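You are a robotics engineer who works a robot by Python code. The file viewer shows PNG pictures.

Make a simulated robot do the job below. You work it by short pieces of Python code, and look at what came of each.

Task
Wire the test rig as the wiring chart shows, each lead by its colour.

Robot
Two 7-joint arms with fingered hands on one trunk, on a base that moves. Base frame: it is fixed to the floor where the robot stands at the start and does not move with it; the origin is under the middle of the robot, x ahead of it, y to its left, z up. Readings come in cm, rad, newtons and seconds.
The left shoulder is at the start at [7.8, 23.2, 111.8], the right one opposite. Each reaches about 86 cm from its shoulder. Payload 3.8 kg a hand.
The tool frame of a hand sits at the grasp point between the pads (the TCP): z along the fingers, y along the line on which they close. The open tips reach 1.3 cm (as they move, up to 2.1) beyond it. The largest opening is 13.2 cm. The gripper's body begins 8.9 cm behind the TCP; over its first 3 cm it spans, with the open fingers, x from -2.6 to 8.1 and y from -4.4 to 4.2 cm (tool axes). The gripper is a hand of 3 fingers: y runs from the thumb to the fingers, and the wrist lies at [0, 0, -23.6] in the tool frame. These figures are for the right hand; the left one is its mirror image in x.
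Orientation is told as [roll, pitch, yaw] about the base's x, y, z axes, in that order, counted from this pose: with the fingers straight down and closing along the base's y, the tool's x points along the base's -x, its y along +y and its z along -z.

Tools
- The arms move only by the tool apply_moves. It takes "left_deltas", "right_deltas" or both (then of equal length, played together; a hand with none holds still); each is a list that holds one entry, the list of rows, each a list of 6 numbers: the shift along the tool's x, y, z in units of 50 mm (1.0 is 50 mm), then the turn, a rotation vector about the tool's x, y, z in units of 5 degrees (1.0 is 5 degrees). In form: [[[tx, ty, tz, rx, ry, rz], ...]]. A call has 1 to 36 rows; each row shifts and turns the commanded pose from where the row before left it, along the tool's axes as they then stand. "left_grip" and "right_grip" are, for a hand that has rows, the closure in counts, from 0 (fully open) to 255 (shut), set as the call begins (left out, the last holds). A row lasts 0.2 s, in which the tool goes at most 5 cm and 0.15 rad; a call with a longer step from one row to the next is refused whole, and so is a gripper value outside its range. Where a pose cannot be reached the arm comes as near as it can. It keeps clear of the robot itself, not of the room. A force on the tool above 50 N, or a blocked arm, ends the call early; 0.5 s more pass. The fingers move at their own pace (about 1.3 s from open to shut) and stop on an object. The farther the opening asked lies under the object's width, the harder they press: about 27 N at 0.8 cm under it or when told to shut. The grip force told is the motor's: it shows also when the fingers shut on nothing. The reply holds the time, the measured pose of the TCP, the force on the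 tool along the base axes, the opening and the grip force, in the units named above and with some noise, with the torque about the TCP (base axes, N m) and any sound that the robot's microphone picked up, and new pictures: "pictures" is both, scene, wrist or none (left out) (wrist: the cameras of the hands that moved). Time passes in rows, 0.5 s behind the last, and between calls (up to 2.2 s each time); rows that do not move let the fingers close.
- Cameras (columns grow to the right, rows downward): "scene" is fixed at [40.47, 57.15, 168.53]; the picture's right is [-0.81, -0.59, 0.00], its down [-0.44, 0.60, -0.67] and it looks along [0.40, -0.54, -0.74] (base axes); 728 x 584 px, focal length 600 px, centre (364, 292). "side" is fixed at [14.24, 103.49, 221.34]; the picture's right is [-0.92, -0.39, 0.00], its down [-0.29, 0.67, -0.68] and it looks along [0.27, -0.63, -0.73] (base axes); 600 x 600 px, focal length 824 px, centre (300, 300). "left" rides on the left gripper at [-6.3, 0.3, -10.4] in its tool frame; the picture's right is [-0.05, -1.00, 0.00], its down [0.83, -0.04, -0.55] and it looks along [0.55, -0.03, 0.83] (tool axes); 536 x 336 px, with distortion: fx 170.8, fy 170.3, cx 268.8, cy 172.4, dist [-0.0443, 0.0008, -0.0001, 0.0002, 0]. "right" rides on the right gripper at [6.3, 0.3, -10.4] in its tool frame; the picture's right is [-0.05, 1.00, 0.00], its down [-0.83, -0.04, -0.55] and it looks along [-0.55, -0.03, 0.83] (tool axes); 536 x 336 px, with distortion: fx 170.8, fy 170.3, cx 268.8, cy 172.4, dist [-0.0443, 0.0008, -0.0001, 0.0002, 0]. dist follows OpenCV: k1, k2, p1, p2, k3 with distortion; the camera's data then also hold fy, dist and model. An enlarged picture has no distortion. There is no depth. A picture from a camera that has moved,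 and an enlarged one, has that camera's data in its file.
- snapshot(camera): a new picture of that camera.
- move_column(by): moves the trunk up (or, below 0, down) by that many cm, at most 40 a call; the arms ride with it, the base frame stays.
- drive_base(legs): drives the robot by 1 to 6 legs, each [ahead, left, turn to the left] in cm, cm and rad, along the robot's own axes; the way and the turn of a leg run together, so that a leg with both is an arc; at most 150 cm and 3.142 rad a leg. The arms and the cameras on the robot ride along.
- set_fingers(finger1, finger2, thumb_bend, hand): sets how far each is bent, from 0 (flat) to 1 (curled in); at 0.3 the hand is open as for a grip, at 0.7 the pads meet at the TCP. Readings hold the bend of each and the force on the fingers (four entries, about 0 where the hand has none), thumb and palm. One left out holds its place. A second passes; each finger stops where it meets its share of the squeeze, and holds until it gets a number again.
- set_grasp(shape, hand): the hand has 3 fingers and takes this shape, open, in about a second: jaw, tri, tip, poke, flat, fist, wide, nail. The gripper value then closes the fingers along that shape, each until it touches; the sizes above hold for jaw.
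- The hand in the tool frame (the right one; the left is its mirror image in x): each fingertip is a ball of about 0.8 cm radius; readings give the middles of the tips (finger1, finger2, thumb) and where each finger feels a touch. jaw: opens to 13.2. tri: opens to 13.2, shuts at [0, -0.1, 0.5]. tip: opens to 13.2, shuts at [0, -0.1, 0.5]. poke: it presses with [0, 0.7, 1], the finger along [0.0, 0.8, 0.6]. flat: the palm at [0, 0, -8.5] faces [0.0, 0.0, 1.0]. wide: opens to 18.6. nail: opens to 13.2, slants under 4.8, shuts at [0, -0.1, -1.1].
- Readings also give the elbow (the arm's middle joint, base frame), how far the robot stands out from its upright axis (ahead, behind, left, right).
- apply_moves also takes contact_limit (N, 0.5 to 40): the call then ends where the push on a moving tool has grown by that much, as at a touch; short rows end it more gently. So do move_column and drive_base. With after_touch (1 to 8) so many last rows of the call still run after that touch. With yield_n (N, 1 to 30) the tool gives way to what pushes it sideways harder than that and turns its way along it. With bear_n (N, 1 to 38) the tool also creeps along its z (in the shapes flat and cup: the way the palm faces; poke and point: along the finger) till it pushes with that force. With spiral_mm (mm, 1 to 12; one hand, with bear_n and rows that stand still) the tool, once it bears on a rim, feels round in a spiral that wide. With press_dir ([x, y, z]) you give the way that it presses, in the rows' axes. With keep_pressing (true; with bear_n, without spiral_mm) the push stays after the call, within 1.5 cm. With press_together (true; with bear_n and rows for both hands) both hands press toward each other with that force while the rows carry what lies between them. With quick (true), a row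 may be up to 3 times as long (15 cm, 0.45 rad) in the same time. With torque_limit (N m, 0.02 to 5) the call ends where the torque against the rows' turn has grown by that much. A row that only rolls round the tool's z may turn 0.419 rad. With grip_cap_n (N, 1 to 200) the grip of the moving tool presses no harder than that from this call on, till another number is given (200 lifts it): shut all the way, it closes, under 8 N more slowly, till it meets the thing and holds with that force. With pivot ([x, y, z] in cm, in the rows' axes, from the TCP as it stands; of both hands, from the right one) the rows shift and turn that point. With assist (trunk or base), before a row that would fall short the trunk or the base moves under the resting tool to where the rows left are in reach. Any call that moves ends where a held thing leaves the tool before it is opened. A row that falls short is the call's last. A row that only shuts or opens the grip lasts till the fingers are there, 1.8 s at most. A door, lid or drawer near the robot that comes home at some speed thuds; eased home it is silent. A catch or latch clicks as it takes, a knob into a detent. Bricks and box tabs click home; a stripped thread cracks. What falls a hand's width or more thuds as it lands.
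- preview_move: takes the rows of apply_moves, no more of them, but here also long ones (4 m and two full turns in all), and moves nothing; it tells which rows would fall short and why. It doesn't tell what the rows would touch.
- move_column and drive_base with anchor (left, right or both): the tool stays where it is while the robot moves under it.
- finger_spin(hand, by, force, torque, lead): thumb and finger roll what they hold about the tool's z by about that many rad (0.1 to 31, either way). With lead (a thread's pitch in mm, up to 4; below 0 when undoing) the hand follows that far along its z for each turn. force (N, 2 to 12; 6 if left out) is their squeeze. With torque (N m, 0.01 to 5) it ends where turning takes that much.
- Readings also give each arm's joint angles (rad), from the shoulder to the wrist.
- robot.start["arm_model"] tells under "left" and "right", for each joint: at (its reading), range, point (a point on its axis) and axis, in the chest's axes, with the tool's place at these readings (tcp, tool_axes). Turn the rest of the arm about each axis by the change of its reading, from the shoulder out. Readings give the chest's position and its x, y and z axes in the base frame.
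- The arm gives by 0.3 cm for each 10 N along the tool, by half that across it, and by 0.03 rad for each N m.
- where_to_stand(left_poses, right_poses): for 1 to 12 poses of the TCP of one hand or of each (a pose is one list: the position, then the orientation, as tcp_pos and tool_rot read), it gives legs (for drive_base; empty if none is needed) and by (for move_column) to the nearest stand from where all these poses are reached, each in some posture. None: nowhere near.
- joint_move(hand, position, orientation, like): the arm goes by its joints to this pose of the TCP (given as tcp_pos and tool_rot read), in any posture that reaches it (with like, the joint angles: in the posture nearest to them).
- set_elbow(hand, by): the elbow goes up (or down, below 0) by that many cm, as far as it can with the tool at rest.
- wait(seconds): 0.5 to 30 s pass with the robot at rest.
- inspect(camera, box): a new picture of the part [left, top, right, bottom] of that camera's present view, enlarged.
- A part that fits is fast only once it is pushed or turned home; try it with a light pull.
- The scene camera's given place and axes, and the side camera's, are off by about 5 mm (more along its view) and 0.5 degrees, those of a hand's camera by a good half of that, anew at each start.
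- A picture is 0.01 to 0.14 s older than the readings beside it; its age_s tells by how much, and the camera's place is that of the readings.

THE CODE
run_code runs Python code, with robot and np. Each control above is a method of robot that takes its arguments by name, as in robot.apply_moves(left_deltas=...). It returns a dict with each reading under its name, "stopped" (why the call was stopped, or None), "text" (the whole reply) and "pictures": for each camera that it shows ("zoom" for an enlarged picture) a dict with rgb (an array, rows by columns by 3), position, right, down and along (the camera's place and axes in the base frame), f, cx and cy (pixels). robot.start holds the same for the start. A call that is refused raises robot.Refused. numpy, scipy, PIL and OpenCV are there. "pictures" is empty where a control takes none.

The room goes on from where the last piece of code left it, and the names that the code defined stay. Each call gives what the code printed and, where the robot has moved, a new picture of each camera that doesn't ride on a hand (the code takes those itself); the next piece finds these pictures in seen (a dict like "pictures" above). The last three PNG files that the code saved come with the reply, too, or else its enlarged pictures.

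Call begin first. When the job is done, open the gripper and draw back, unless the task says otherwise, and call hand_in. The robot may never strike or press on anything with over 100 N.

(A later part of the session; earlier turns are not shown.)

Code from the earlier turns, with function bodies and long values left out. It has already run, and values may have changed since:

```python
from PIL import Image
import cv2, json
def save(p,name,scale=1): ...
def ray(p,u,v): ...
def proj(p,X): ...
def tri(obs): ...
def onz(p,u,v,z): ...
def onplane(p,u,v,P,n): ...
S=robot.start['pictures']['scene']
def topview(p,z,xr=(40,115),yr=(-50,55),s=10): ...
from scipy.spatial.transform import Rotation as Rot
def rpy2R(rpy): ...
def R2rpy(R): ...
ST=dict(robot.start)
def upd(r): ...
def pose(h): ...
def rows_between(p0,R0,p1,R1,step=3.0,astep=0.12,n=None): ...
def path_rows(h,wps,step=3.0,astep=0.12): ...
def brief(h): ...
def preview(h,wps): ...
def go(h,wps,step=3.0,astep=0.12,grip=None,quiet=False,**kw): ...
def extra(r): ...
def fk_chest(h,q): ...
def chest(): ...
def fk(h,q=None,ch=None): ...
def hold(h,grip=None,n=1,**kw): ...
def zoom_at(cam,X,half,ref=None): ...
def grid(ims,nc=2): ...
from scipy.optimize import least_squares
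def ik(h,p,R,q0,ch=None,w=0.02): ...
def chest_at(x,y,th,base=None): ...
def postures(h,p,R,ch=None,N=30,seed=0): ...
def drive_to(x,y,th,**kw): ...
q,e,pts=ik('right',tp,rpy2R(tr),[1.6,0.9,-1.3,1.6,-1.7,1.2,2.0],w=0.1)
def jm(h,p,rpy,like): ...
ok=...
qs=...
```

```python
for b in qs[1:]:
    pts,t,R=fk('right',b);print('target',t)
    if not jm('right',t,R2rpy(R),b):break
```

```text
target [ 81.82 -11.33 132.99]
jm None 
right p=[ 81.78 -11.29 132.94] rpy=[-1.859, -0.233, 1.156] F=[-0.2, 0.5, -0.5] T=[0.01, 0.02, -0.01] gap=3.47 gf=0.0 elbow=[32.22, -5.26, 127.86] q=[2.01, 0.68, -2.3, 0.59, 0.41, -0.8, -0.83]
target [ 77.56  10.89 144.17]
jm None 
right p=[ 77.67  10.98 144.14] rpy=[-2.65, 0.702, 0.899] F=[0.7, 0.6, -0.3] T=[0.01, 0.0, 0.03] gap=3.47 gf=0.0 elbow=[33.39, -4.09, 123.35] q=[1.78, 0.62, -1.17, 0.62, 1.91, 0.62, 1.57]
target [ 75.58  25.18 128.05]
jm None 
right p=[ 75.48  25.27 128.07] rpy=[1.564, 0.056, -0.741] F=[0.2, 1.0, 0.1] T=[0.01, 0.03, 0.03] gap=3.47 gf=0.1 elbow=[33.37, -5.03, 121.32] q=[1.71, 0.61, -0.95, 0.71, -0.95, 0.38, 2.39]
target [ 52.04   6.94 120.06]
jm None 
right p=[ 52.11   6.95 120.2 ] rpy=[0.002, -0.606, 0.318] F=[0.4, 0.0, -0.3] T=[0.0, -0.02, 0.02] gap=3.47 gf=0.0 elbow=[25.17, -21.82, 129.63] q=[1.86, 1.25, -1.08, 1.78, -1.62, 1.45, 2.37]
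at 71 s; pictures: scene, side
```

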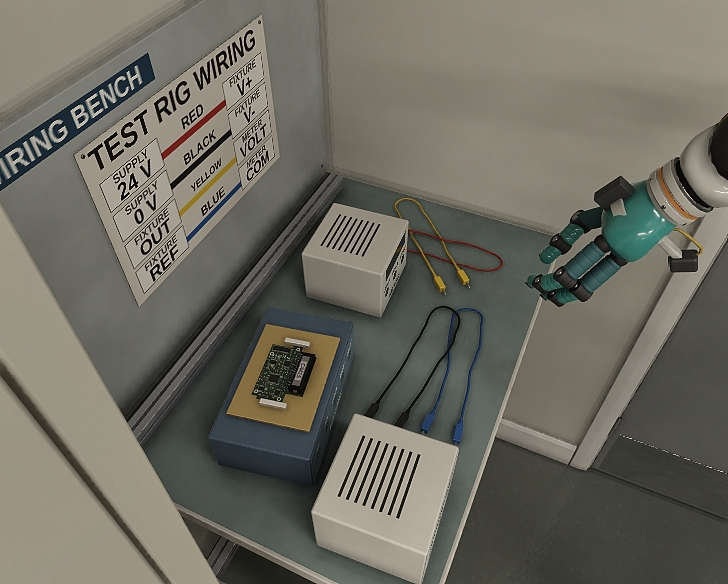

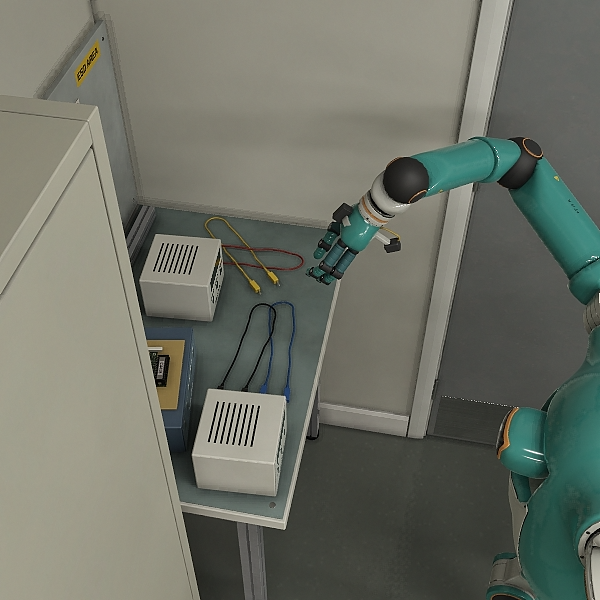

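```python
go('right',[([45,7,115],rpy2R([0,-0.3,0.3]))],grip=0)
drive_to(20,20,0.21)
print(brief('right'))
go('right',[([68,12,104],rpy2R([0,0,0.4]))])
for i in range(4):
    r=robot.snapshot(camera='right');P=r['pictures']['right'];print(P['position'],np.round(P['along'],4).tolist(),r.get('right_tcp_pos'))
for i in range(5):
    upd(robot.wait(seconds=0.5));print(ST['right_tcp_pos'],ST['right_tool_rot'],ST['right_wrist_force'],fk('right')[1])
save(P,'a.png',2)
z=zoom_at('right',[75.2,15.5,89.4],40,P);save(z,'b.png',2)
```

```text
right p=[ 44.92   7.03 114.83] rpy=[-0.003, -0.29, 0.306] F=[-0.5, -0.7, -0.4] T=[0.0, 0.0, 0.03] gap=13.03 gf=0.0 elbow=[26.12, -20.74, 129.29] q=[1.85, 1.22, -1.11, 1.84, -1.42, 1.63, 2.45]
right joints allow a turn about the tool's z of: [0.524, -5.411]
drive None [19.69, 19.56, 0.202] 
right p=[ 71.09  11.42 114.95] rpy=[-0.005, -0.293, 0.401] F=[-0.1, 0.0, 0.0] T=[-0.01, 0.04, 0.0] gap=13.1 gf=0.1 elbow=[55.08, -18.11, 129.37] q=[1.85, 1.22, -1.11, 1.84, -1.42, 1.63, 2.45]
right p=[ 67.85  12.05 104.03] rpy=[0.001, 0.001, 0.398] F=[-0.4, -0.6, 0.0] T=[0.01, 0.02, -0.02] gap=13.1 gf=0.1 elbow=[57.31, -15.98, 124.78] q=[1.7, 1.1, -1.2, 1.81, -1.37, 1.65, 2.48]
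right joints allow a turn about the tool's z of: [0.524, -5.411]
[ 62.03   9.87 114.47] [0.5233, 0.1866, -0.8315] None
[ 62.03   9.87 114.47] [0.5233, 0.1866, -0.8315] None
[ 62.03   9.87 114.47] [0.5233, 0.1866, -0.8315] None
[ 62.03   9.87 114.47] [0.5233, 0.1866, -0.8315] None
[67.83, 12.07, 103.99] [0.002, -0.001, 0.398] [0.4, -0.6, -0.5] [ 67.87  12.13 103.96]
[67.84, 12.06, 104.0] [0.002, -0.001, 0.398] [0.6, 0.4, 0.5] [ 67.88  12.12 103.96]
[67.85, 12.06, 104.01] [0.002, -0.001, 0.398] [-1.0, 0.3, -0.7] [ 67.9   12.15 104.04]
[67.85, 12.06, 104.01] [0.002, -0.001, 0.398] [0.3, 0.0, 0.0] [ 67.88  12.12 103.96]
[67.85, 12.06, 104.0] [0.002, -0.001, 0.398] [0.6, -0.4, 0.8] [ 67.88  12.12 103.96]
at 78 s; pictures: scene, side, a.png, b.png
```

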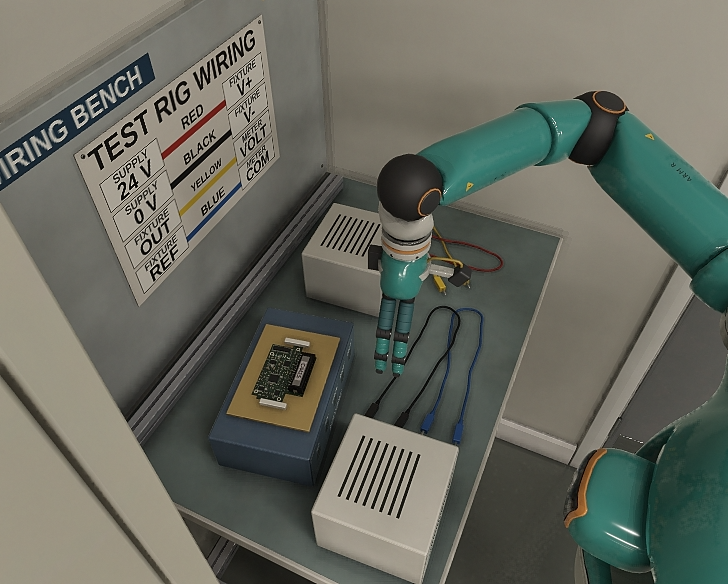

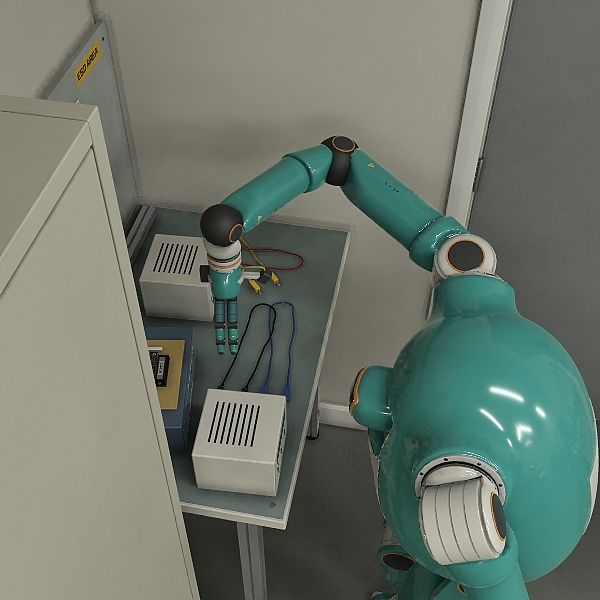

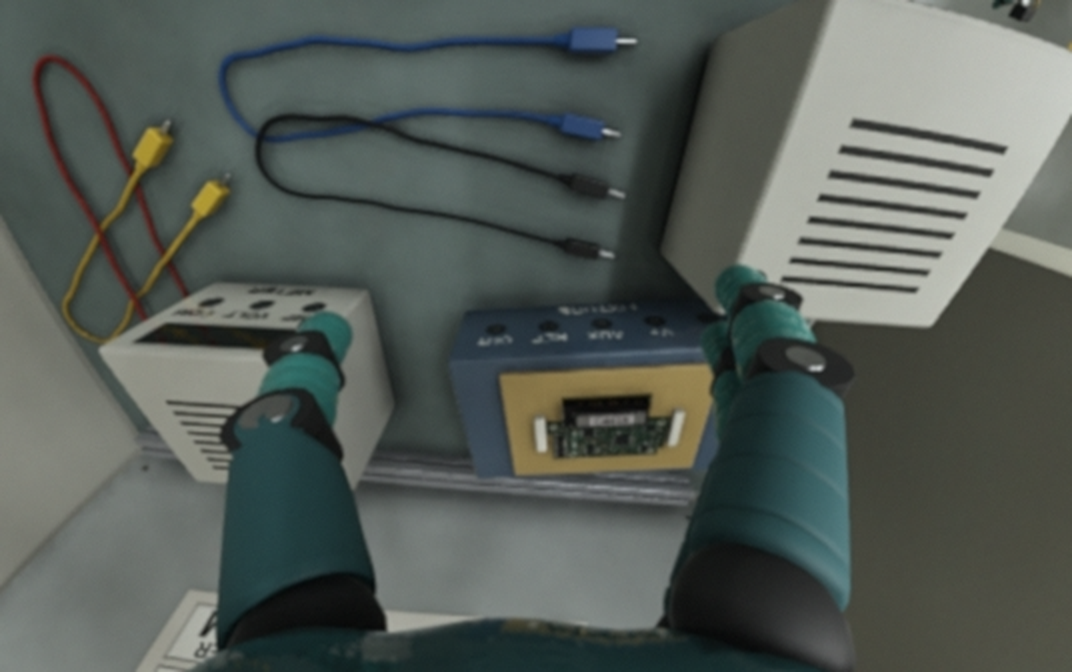

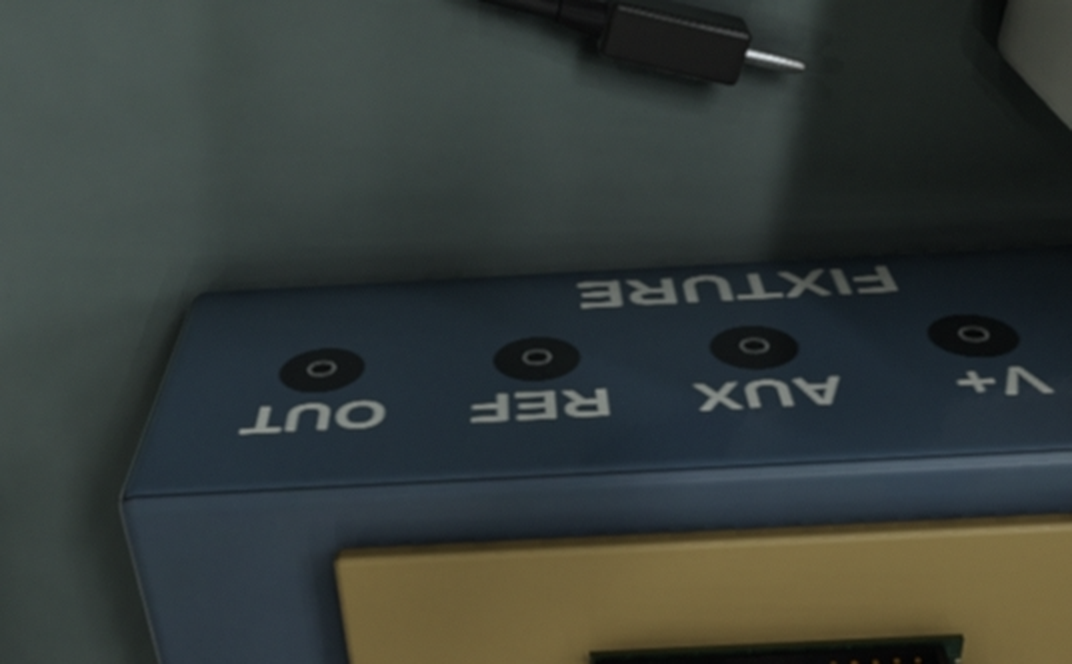

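```python
def nrm(yaw): return np.array([np.cos(yaw),np.sin(yaw),0.])
def lat(yaw): return np.array([-np.sin(yaw),np.cos(yaw),0.])
UZ=np.array([0,0,1.])
def warp(p,C,e1,e2,half=(1.5,1.5),res=0.02):
    a=np.arange(-half[0],half[0]+res/2,res);b=np.arange(-half[1],half[1]+res/2,res)
    A,B=np.meshgrid(a,b);X=np.array(C)+A[...,None]*e1+B[...,None]*e2
    uv=proj(p,X.reshape(-1,3)).astype(np.float32)
    return cv2.remap(p['rgb'],uv[:,0].reshape(A.shape),uv[:,1].reshape(A.shape),cv2.INTER_CUBIC)
def sock_template(res=0.02,part='all'):
    a=np.arange(-1.0,1.0+res/2,res);A,B=np.meshgrid(a,a);r=np.hypot(A,B)
    t=np.where(r>0.875,1.,0.)
    return cv2.GaussianBlur(t.astype(np.float32),(0,0),1.5)
def find_sock(p,C,yaw,search=0.9,res=0.02):
    e1=-lat(yaw);e2=-UZ;h=1.0+search
    w=warp(p,C,e1,e2,(h,h),res);g=w.astype(np.float32).mean(2)
    m=cv2.matchTemplate(g,sock_template(res),cv2.TM_CCOEFF_NORMED)
    _,s,_,(i,j)=cv2.minMaxLoc(m)
    cx=i*res-search;cy=j*res-search
    X=np.array(C)+cx*e1+cy*e2
    # ring refine
    w2=warp(p,X,e1,e2,(0.6,0.6),0.01);g2=w2.astype(np.float32).mean(2)
    a=np.arange(-.42,.421,.01);A,B=np.meshgrid(a,a);t=np.exp(-((np.hypot(A,B)-0.26)/0.06)**2).astype(np.float32)
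    m2=cv2.matchTemplate(g2,t,cv2.TM_CCOEFF_NORMED);_,s2,_,(i,j)=cv2.minMaxLoc(m2)
    X2=X+(i*.01-.18)*e1+(j*.01-.18)*e2
    return X2,s,s2,X,warp(p,X2,e1,e2,(1.5,1.5),0.02)
SK={'OUT':([77.02,11.43,89.45],.41),'REF':([75.24,15.47,89.45],.41),'AUX':([73.5,19.6,89.45],.41),'V+':([71.7,23.8,89.45],.41),
    'COM':([82.8,-11.7,89.45],.3),'VOLT':([81.5,-7.5,89.45],.3),'AMP':([80.3,-3.3,89.45],.3)}
VIEWS=[]
def collect(names,half=28):
    upd(robot.wait(seconds=0.5))
    P=robot.snapshot(camera='right')['pictures']['right'];out={}
    for n in names:
        u,v=proj(P,SK[n][0])
        if not(45<u<490 and 28<v<308):continue
        out[n]=zoom_at('right',SK[n][0],half,P)
    VIEWS.append((pose('right'),P,out))
names=list(SK)
collect(names)
for p_,r_ in [([66,10,98],[0,-0.35,0.4]),([66,8,98],[0.3,-0.2,0.2]),([66,10,101],[-0.3,-0.2,0.7]),([64,6,101],[0,0,1.3]),([70,5,97],[0,0.1,0.9]),([70,-5,98],[0,-0.3,0.3]),([73,-6,95],[0,0,0.3]),([71,0,98],[0.15,0,0.1]),([68,-3,100],[0,-0.1,1.0])]:
    go('right',[(p_,rpy2R(r_))],quiet=True);collect(names)
print(brief('right'))
th=[]
for i,(ps,P,out) in enumerate(VIEWS):
    row=[]
    for n in names:
        if n in out:
            X2,s,s2,X,w=find_sock(out[n],*SK[n]);w=w.copy();cv2.putText(w,f'{i}{n} {s:.2f} {s2:.2f}',(0,10),0,.35,(255,255,0),1);cv2.drawMarker(w,(75,75),(255,0,0),0,8)
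        else: w=np.zeros((151,151,3),np.uint8)
        row.append(w)
    th.append(np.vstack(row))
Image.fromarray(np.hstack(th)).save('a.png')
```

```text
right joints allow a turn about the tool's z of: [0.349, -5.76]
right joints allow a turn about the tool's z of: [0.349, -5.585]
right joints allow a turn about the tool's z of: [0.524, -5.585]
right joints allow a turn about the tool's z of: [1.396, -4.538]
right joints allow a turn about the tool's z of: [1.222, -4.712]
right joints allow a turn about the tool's z of: [0.698, -5.236]
right joints allow a turn about the tool's z of: [0.873, -5.061]
right joints allow a turn about the tool's z of: [0.524, -5.411]
right joints allow a turn about the tool's z of: [1.396, -4.538]
right p=[ 68.02  -3.06 100.06] rpy=[-0.001, -0.103, 0.994] F=[-0.7, 0.6, -0.7] T=[-0.01, 0.0, 0.0] gap=13.09 gf=0.1 elbow=[47.82, -28.25, 124.92] q=[1.45, 1.56, -1.18, 1.99, -1.39, 1.41, 1.56]
at 96 s; pictures: scene, side, a.png
```

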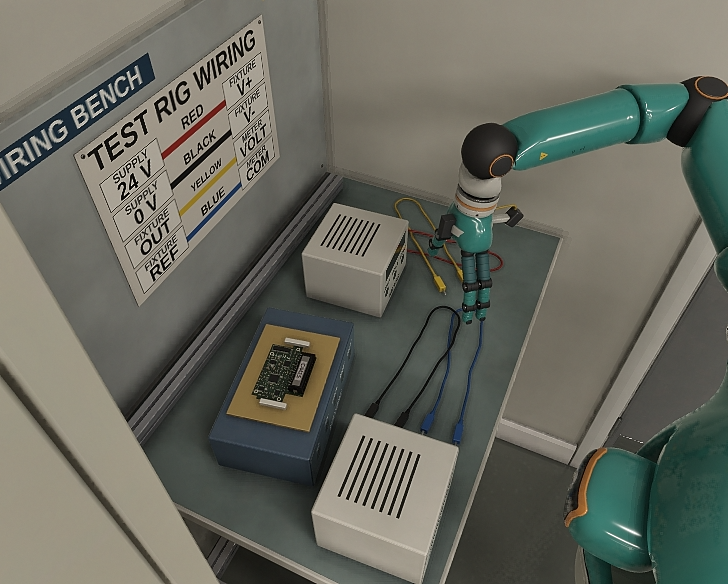

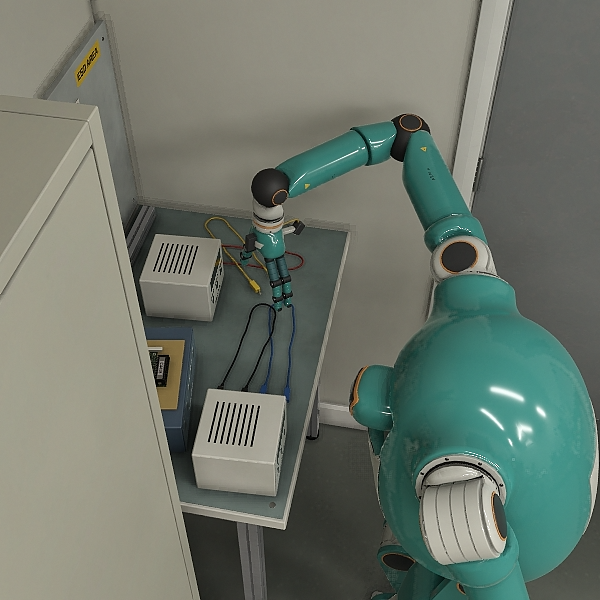

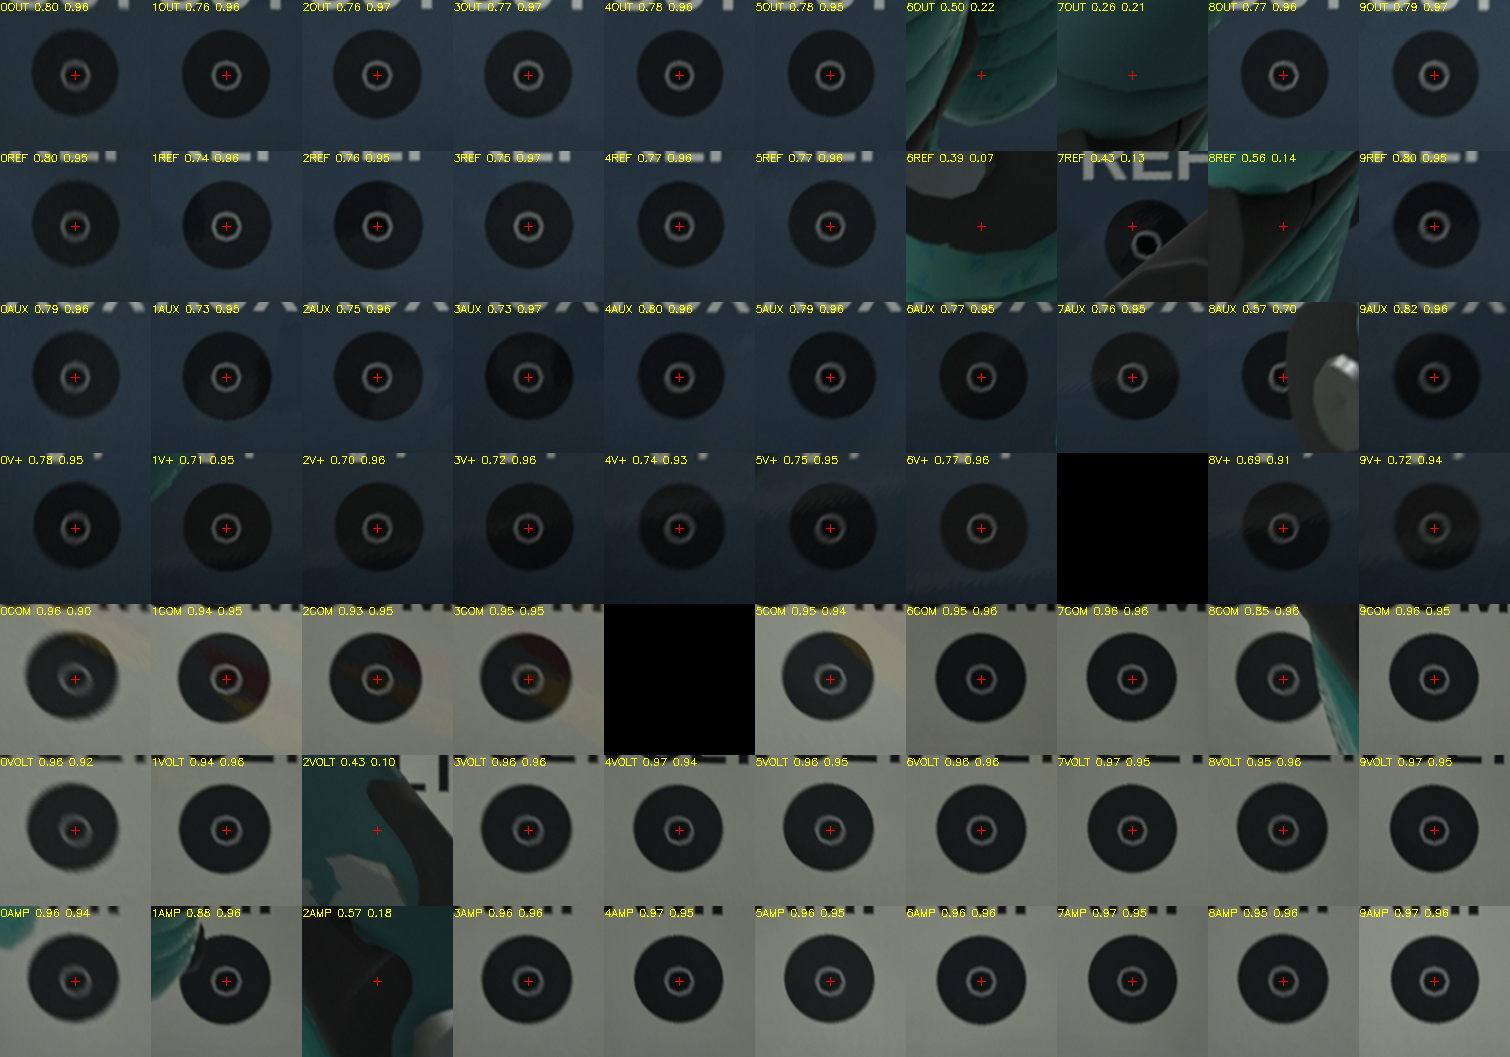

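```python
OBS=[]
for i,(ps,P,out) in enumerate(VIEWS):
    for n in out:
        X2,s,s2,X,w=find_sock(out[n],*SK[n])
        if s2>0.89 and s>0.65: OBS.append((i,n,out[n],proj(out[n],X2)))
def corr(p,c):
    A=np.stack([p['right'],p['down'],p['along']],1).astype(float)
    U,_,Vt=np.linalg.svd(A);A=U@Vt
    q=dict(p);q['position']=np.array(p['position'])+A@c[:3];B=A@Rot.from_rotvec(c[3:6]).as_matrix()
    q['right'],q['down'],q['along']=B[:,0],B[:,1],B[:,2];return q
def res(x):
    c=x[:6];Xs=dict(zip(names,x[6:].reshape(-1,3)));o=[]
    for i,n,p,uv in OBS:
        q=corr(p,c);d=np.linalg.norm(Xs[n]-q['position'])
        o+=list((proj(q,Xs[n])-uv)/q['f']*d)
    return np.r_[o,c[:3]*0.02/0.25,c[3:]*0.02/0.005]
x0=np.r_[np.zeros(6),np.concatenate([SK[n][0] for n in names])]
s=least_squares(res,x0,loss='soft_l1',f_scale=0.03)
CC=s.x[:6];print('cam corr',CC[:3],np.degrees(CC[3:]),'rms',np.sqrt(np.mean(s.fun[:-6]**2)),len(OBS))
cov=np.linalg.inv(s.jac.T@s.jac)*np.mean(s.fun**2);print(np.round(np.sqrt(np.diag(cov))[:9],4).tolist())
for n,X in zip(names,s.x[6:].reshape(-1,3)):print(n,np.round(X,3).tolist());SK[n]=(X,SK[n][1])
for a,b in [('OUT','V+'),('COM','AMP')]:
    d=SK[b][0]-SK[a][0];print(np.linalg.norm(d),np.arctan2(-d[0],d[1]))
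rr=s.fun[:-6].reshape(-1,2)
for i in range(len(VIEWS)): print(i,np.round(np.mean([r for r,o in zip(rr,OBS) if o[0]==i],0),3).tolist())
```

```text
cam corr [ 0.21  0.18 -0.21] [ 0.31  0.55 -0.15] rms 0.07760268345579109 60
[0.0945, 0.1219, 0.0934, 0.0032, 0.0039, 0.0034, 0.1452, 0.1043, 0.1556]
OUT [77.161, 12.129, 89.404]
REF [75.323, 16.284, 89.417]
AUX [73.495, 20.406, 89.458]
V+ [71.744, 24.683, 89.36]
COM [82.879, -11.561, 89.448]
VOLT [81.564, -7.234, 89.519]
AMP [80.295, -2.919, 89.496]
13.67292312103262 0.40739522744941103
9.019951548856298 0.2905829021867308
0 [0.128, -0.072]
1 [-0.103, 0.021]
2 [0.003, 0.047]
3 [0.018, -0.026]
4 [0.023, 0.034]
5 [-0.027, 0.133]
6 [0.04, 0.078]
7 [-0.076, -0.127]
8 [0.025, -0.027]
9 [-0.051, -0.019]
at 96 s; pictures: none, as the robot has not moved
```

```python
def cam(): return corr(robot.snapshot(camera='right')['pictures']['right'],CC)
def zoomc(X,half):
    return corr(zoom_at('right',X,half),CC)
go('right',[([64,6,103],rpy2R([0,0,0.41]))],grip=225)
hold('right',225,n=3);print(ST['right_finger_gap'],ST['right_fingertips'])
p,R=pose('right')
z=zoomc(p-R[:,2]*1.5,110)
w=warp(z,p+R[:,0]*2.1-R[:,2]*3,R[:,1],R[:,2],(7,5),0.02).copy()
w2=warp(z,p+R[:,0]*0.9-R[:,2]*3,R[:,1],R[:,2],(7,5),0.02).copy()
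for im in (w,w2):
    for k in range(-7,8): cv2.line(im,(350+50*k,0),(350+50*k,500),(255,255,0) if k==0 else (150,150,150),1)
    for k in range(-8,3): cv2.line(im,(0,400+50*k),(700,400+50*k),(255,255,0) if k==0 else (150,150,150),1)
Image.fromarray(np.hstack([w,w2])).save('a.png')
upd(robot.set_grasp(shape='flat',hand='right'));print(ST['right_fingertips'])
P=cam();save(P,'b.png',2)
Image.fromarray(topview(P,85,xr=(50,100),yr=(-20,40),s=20)).save('c.png')
```

```text
right p=[ 63.92   6.07 102.8 ] rpy=[-0.002, 0.004, 0.416] F=[0.5, 0.2, -0.2] T=[-0.03, 0.0, -0.01] gap=5.59 gf=0.1 elbow=[53.4, -21.89, 125.52] q=[1.65, 1.31, -1.22, 2.04, -1.34, 1.58, 2.46]
right joints allow a turn about the tool's z of: [0.524, -5.411]
1.53 [[1.19, 1.23, 0.39], [-1.15, 1.2, 0.44], [-0.02, -1.44, 0.36]]
[[1.26, 2.22, 1.68], [-1.19, 2.24, 1.56], [0.05, 2.0, 0.31]]
at 99 s; pictures: scene, side, a.png, b.png, c.png
```

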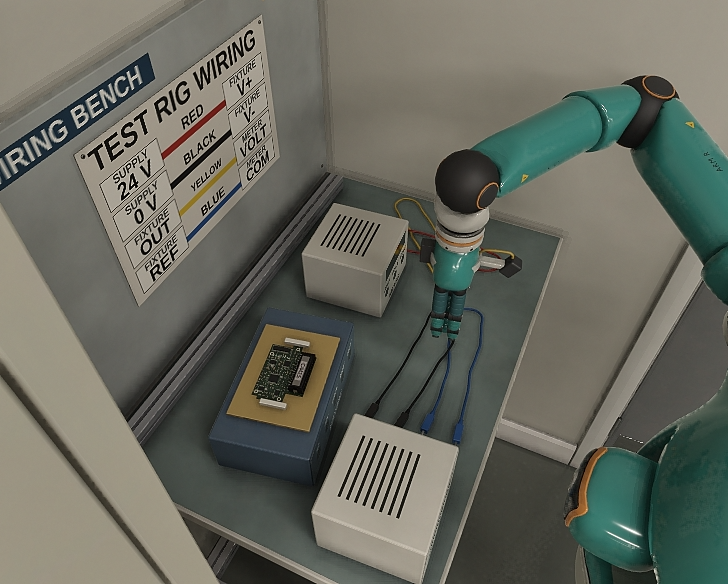

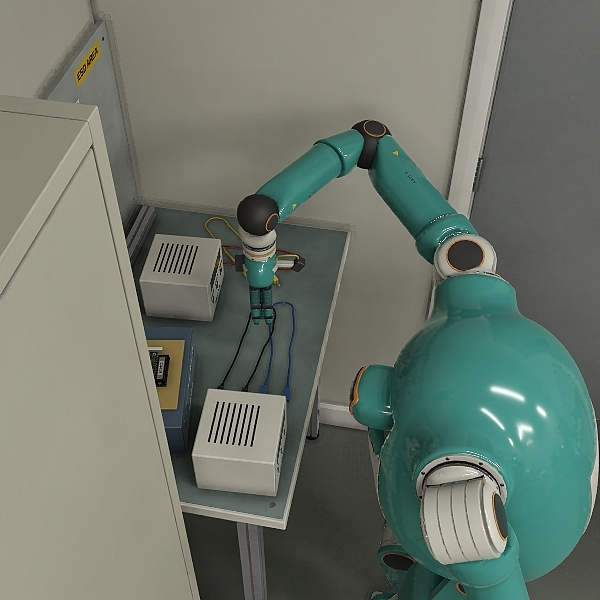

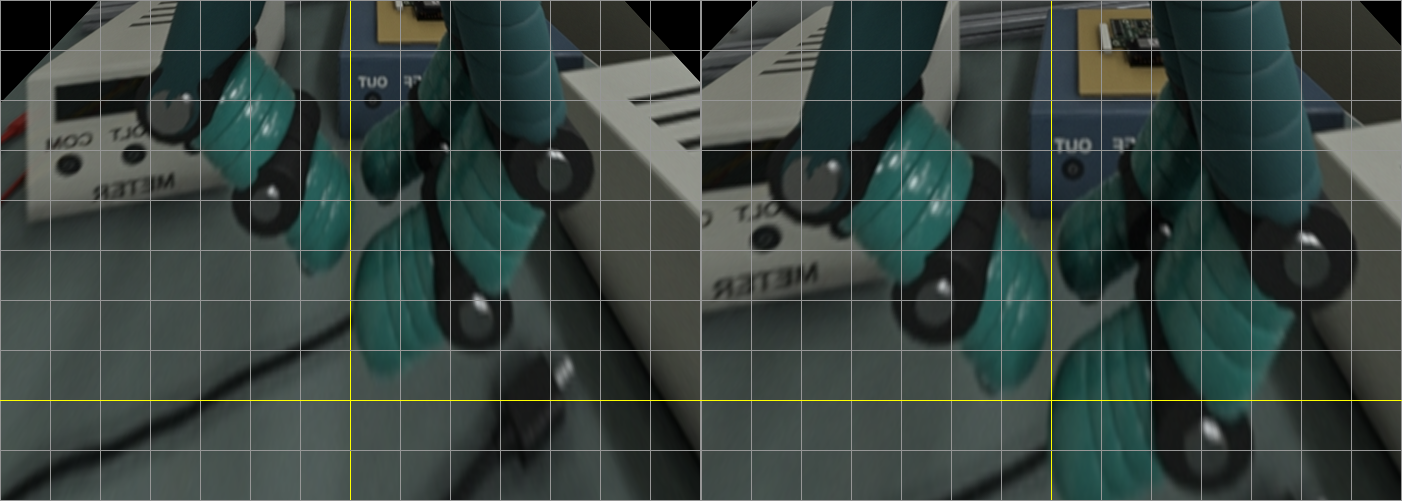

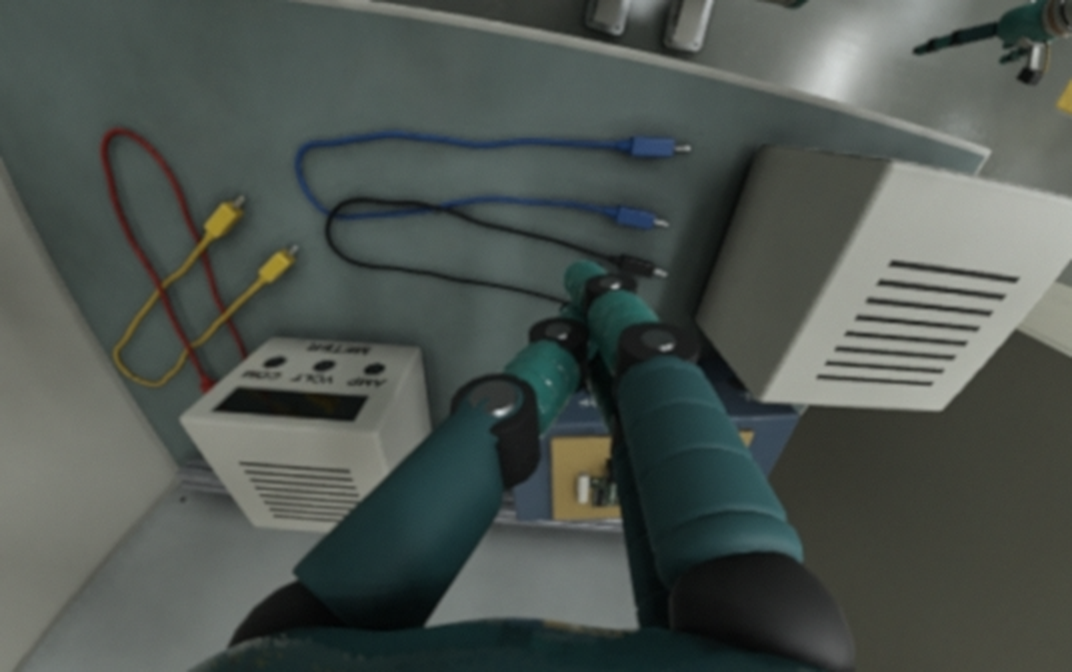

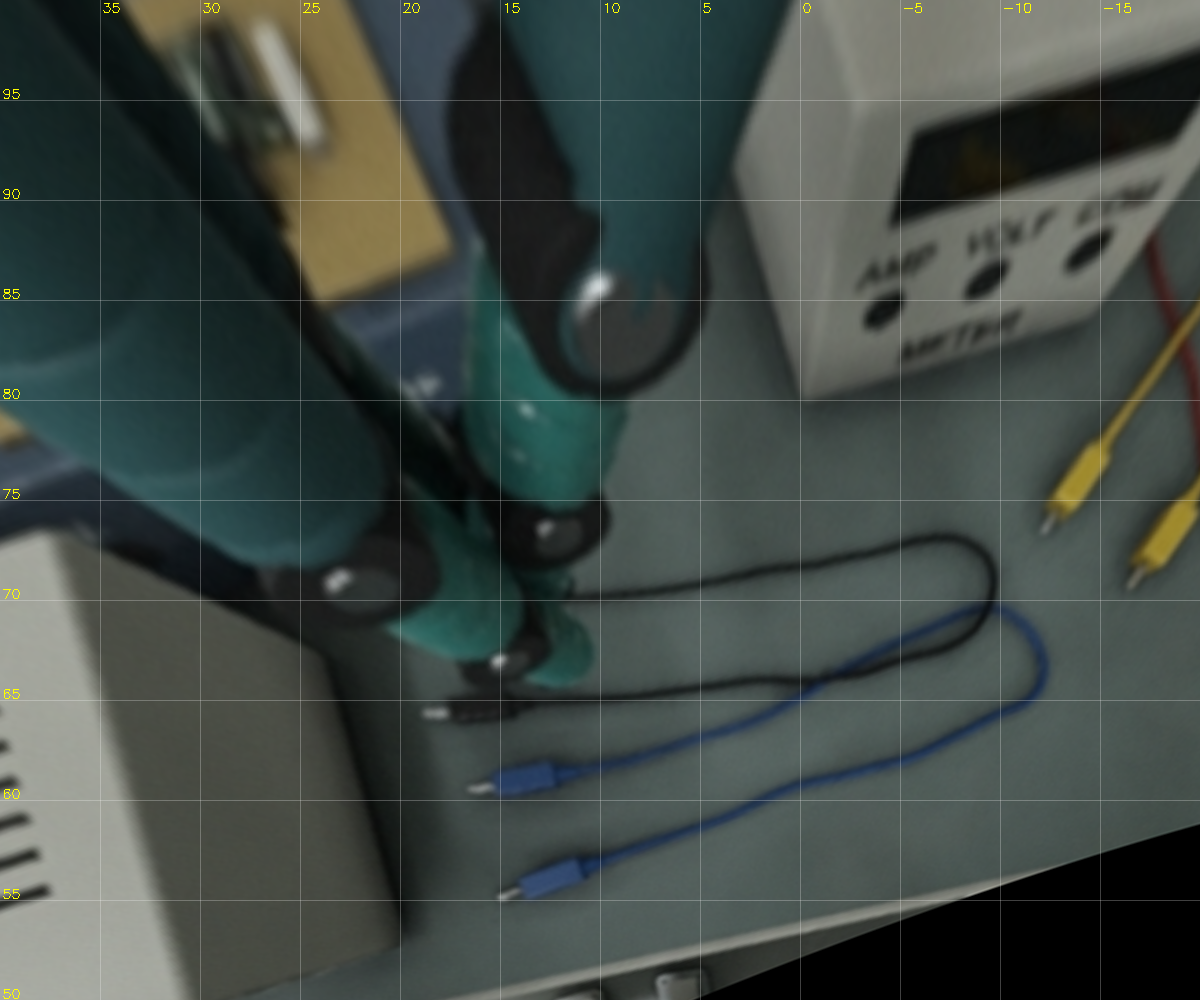

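```python
SK0={k:(v[0].copy(),v[1]) for k,v in SK.items()}
upd(robot.set_grasp(shape='jaw',hand='right'))
for g in (200,215,225):
    hold('right',g,n=1);a=(ST['right_finger_gap'],ST['right_fingertips']);upd(robot.wait(seconds=1));print(g,a,ST['right_finger_gap'],ST['right_fingertips'],ST['right_grasp_force'])
hold('right',105,n=1);upd(robot.wait(seconds=1));print(ST['right_finger_gap'],ST['right_fingertips'])
yf=0.407
A0=SK0['AUX'][0]
Rp=rpy2R([0,-0.2,yf+0.12])
tips=np.array(ST['right_fingertips'])@Rp.T
print('tips n,lat,z',np.c_[tips@nrm(yf),tips@lat(yf),tips[:,2]])
Pp=A0-1.6*lat(yf)-3.0*nrm(yf);Pp[2]=89.0
go('right',[(Pp+[0,0,12]-lat(yf)*1.0,Rp),(Pp,Rp)],step=2)
save(cam(),'a.png',2)
```

```text
200 (2.9, [[1.19, 2.08, 0.44], [-1.16, 2.07, 0.56], [-0.01, -2.46, 0.47]]) 2.77 [[1.23, 2.19, 0.48], [-1.22, 2.15, 0.51], [-0.06, -2.33, 0.4]] 0.1
215 (2.06, [[1.23, 1.76, 0.46], [-1.21, 1.79, 0.53], [0.01, -1.74, 0.4]]) 2.06 [[1.23, 1.76, 0.46], [-1.21, 1.79, 0.53], [-0.03, -1.88, 0.37]] 0.0
225 (1.51, [[1.22, 1.53, 0.51], [-1.26, 1.6, 0.48], [0.04, -1.63, 0.37]]) 1.5 [[1.17, 1.66, 0.56], [-1.22, 1.55, 0.56], [0.0, -1.75, 0.38]] 0.1
7.71 [[1.17, 4.72, 0.51], [-1.2, 4.74, 0.47], [-0.02, -4.78, 0.44]]
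tips n,lat,z [[-1.6   4.56 -0.73]
 [ 0.69  4.86 -0.22]
 [ 0.68 -4.73 -0.43]]
right p=[71.41 17.91 89.23] rpy=[0.006, -0.204, 0.519] F=[0.3, 0.0, 0.4] T=[-0.02, 0.02, -0.01] gap=7.71 gf=0.1 elbow=[59.4, -12.98, 117.12] q=[1.5, 0.93, -1.36, 1.79, -1.79, 1.28, 2.48]
right joints allow a turn about the tool's z of: [0.524, -5.411]
at 113 s; pictures: scene, side, a.png
```

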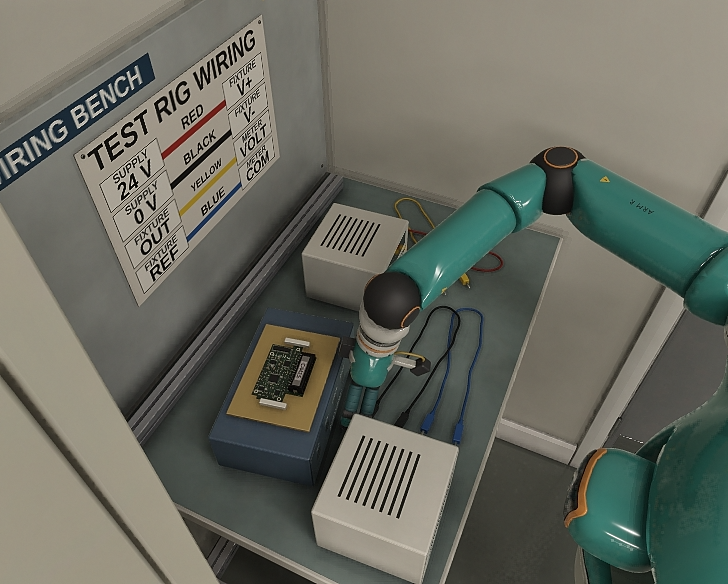

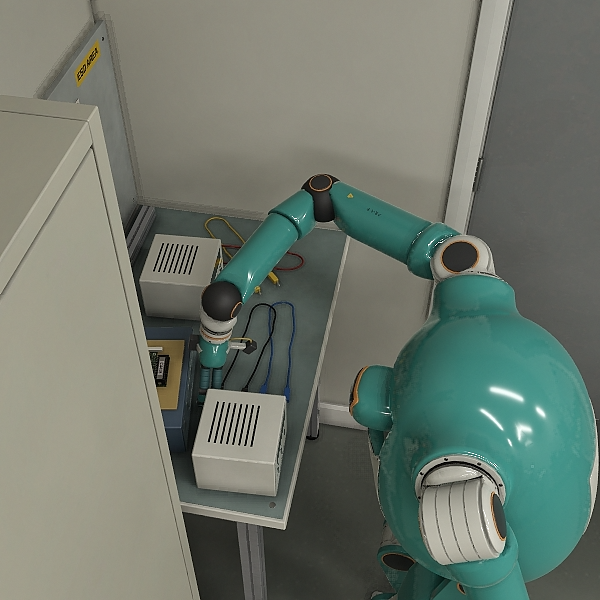

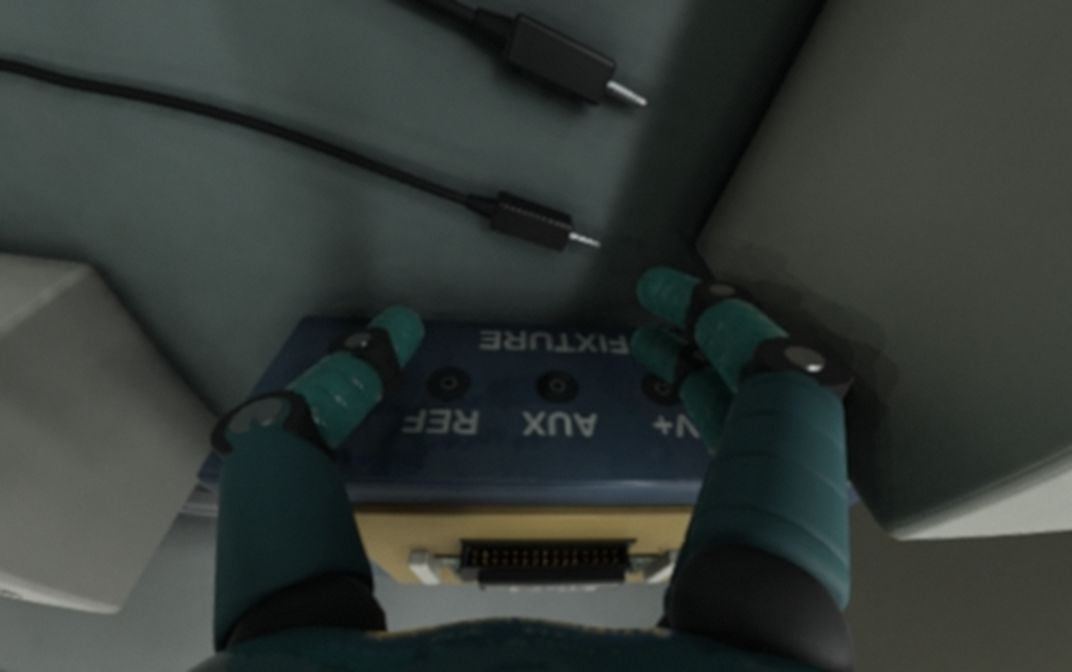

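```python
def rel(h,d,step=1.0,grip=None,n=None,extra_rows=0,**kw):
    p,R=pose(h);rows=rows_between(p,R,p+np.array(d,float),R,step,n=n)+[[0.]*6]*extra_rows
    a={h+'_deltas':[rows]}
    if grip is not None:a[h+'_grip']=int(grip)
    r=upd(robot.apply_moves(**a,**kw));return r
def extra(r):
    known=[k+':' for k in robot.start.keys()]
    return ' | '.join(l for l in r['text'].split('\n') if not any(l.startswith(k) for k in known) and 'joints allow a turn' not in l)
def fr(yaw,O):
    p,R=pose('right');F=np.array(ST['right_wrist_force']);T=np.array(ST['right_torque']);B=np.stack([nrm(yaw),lat(yaw),UZ])
    return f"pos(n,l,z)={B@(p-O)} rpy={np.round(ST['right_tool_rot'],3).tolist()} F={B@F} T={B@T} gap={ST['right_finger_gap']} gf={ST['right_grasp_force']}"
r=rel('right',nrm(yf)*2.2,step=0.2,contact_limit=4);print(r['stopped'],extra(r),fr(yf,A0))
for i in range(3):
    r=rel('right',nrm(yf)*0.4,step=0.1,contact_limit=20,extra_rows=2);print(r['stopped'],extra(r),fr(yf,A0),ST['right_finger forces'])
    if r['stopped'] or np.linalg.norm(ST['right_wrist_force'])>30:break
P=cam();save(P,'a.png',2)
for n in ('REF','AUX'):
    X2,s1,s2,_,w=find_sock(zoomc(SK[n][0],40),*SK[n]);print(n,X2-SK0[n][0],s1,s2)
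```

```text
stopped in row 11 (right hand): the force on the tool changed by as much as was asked; the commanded pose now lies on the row's line, as far along as the tool got right_touch: [-, [-1.86, 4.59, 0.68], [-0.8, -4.92, 0.54]] | stopped in row 11 (right hand): the force on the tool changed by as much as was asked; the commanded pose now lies on the row's line, as far along as the tool got pos(n,l,z)=[-1.25 -1.63 -0.34] rpy=[0.006, -0.202, 0.519] F=[-2.05  0.56 -1.2 ] T=[ 0.02  0.   -0.05] gap=7.71 gf=0.1
None left_mean force: [0.38, 0.08, -0.24] | right_mean force: [-9.43, -4.35, 2.17] | right_touch: [-, [-1.63, 4.76, 0.78], [-0.6, -5.06, 0.98]] pos(n,l,z)=[-1.18 -1.58 -0.4 ] rpy=[0.005, -0.196, 0.514] F=[-10.73  -0.38   1.4 ] T=[-0.1   0.05 -0.11] gap=7.81 gf=0.0 [0.0, 3.9, 0.0, 0.0, 6.2, 0.0]
None left_mean force: [0.21, -0.22, 0.28] | right_mean force: [-17.65, -8.37, 4.39] | right_touch: [-, [-1.69, 4.77, 0.95], [-0.61, -5.17, 1.11]] pos(n,l,z)=[-1.16 -1.61 -0.43] rpy=[0.002, -0.192, 0.512] F=[-19.87  -1.89   5.4 ] T=[-0.01  0.15 -0.28] gap=7.81 gf=0.1 [0.0, 7.3, 0.0, 0.0, 12.5, 0.0]
None left_mean force: [0.13, 0.03, -0.15] | right_mean force: [-22.5, -9.65, 3.81] | right_touch: [-, [-1.69, 4.78, 1.08], [-0.61, -5.25, 1.21]] pos(n,l,z)=[-1.07 -1.52 -0.27] rpy=[-0.001, -0.187, 0.519] F=[-23.78  -0.86   4.9 ] T=[ 0.02  0.19 -0.27] gap=7.9 gf=0.1 [0.1, 10.1, 0.0, 0.0, 14.2, 0.1]
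REF [ 0.04 -0.08  0.14] 0.49374914169311523 0.9325869083404541
AUX [ 0.06 -0.13  0.12] 0.5958854556083679 0.8867549896240234
at 120 s; pictures: scene, side, a.png
```

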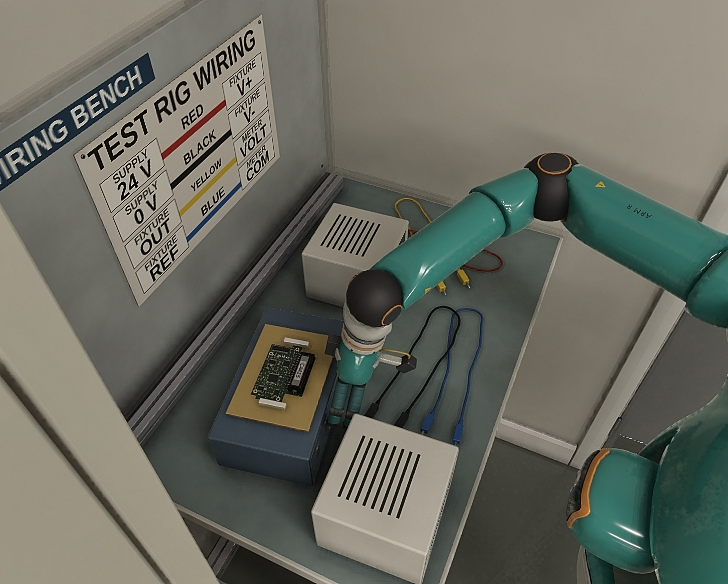

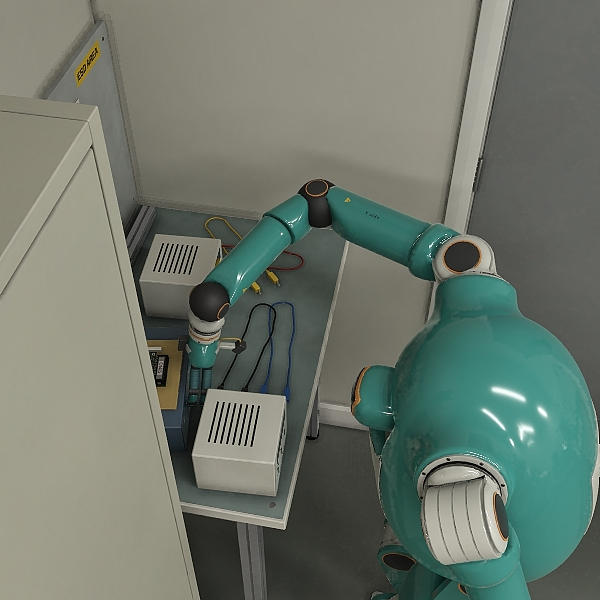

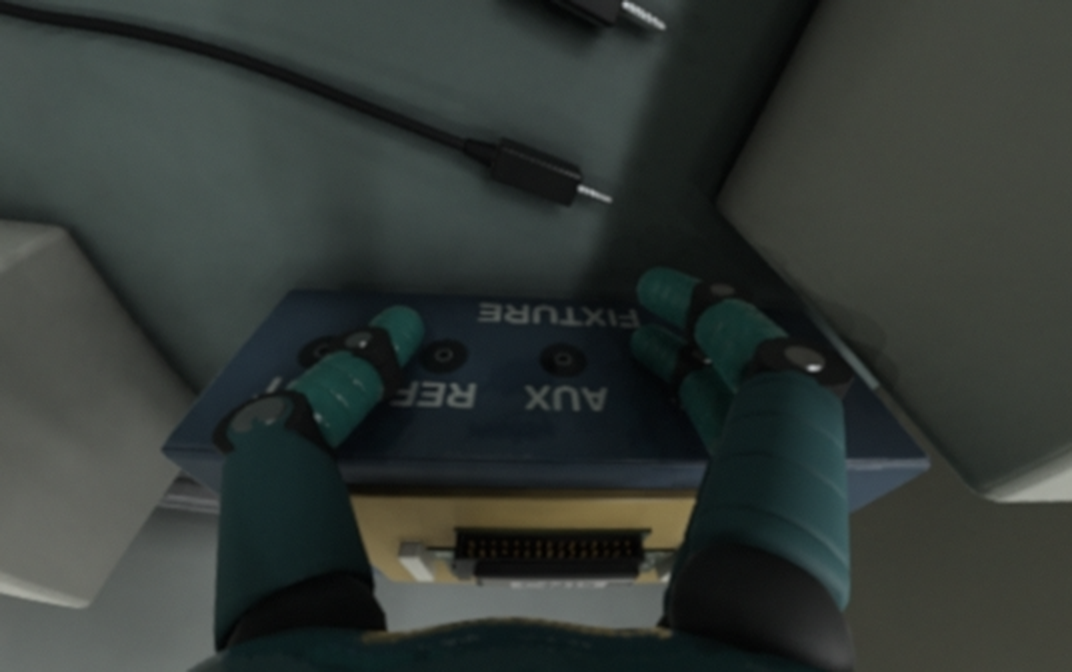

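```python
for i in range(3):
    r=rel('right',nrm(yf)*0.4,step=0.1,contact_limit=10,extra_rows=2);print(r['stopped'],extra(r),fr(yf,A0))
    if r['stopped'] or np.linalg.norm(ST['right_wrist_force'])>35:break
Sn=robot.snapshot(camera='scene')['pictures']['scene']
Image.fromarray(np.hstack([S['rgb'][280:500,190:400],Sn['rgb'][280:500,190:400]])).resize((1260,660)).save('a.png')
```

```text
None left_mean force: [0.11, -0.03, -0.3] | right_mean force: [-23.07, -10.83, 4.24] | right_touch: [-, [-1.64, 4.83, 1.12], [-0.63, -5.29, 1.21]] pos(n,l,z)=[-0.73 -1.62 -0.33] rpy=[0.001, -0.184, 0.523] F=[-26.55  -0.97   4.9 ] T=[-0.19  0.18 -0.07] gap=7.8 gf=0.2
None left_mean force: [-0.19, -0.2, -0.22] | right_mean force: [-20.76, -10.84, 3.91] | right_touch: [-, [-1.64, 4.79, 1.09], [-0.6, -5.12, 1.09]] pos(n,l,z)=[-0.16 -1.49 -0.39] rpy=[0.003, -0.187, 0.529] F=[-23.33  -0.83   4.1 ] T=[-0.08  0.19  0.08] gap=7.81 gf=0.0
None left_mean force: [0.13, 0.35, -0.01] | right_mean force: [-21.12, -11.19, 3.02] | right_touch: [-, [-1.57, 4.82, 1.21], [-0.57, -5.14, 1.09]] pos(n,l,z)=[ 0.12 -1.52 -0.37] rpy=[0.002, -0.186, 0.529] F=[-24.32  -1.6    2.9 ] T=[-0.02  0.17  0.1 ] gap=7.85 gf=0.0
at 125 s; pictures: scene, side, a.png
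```

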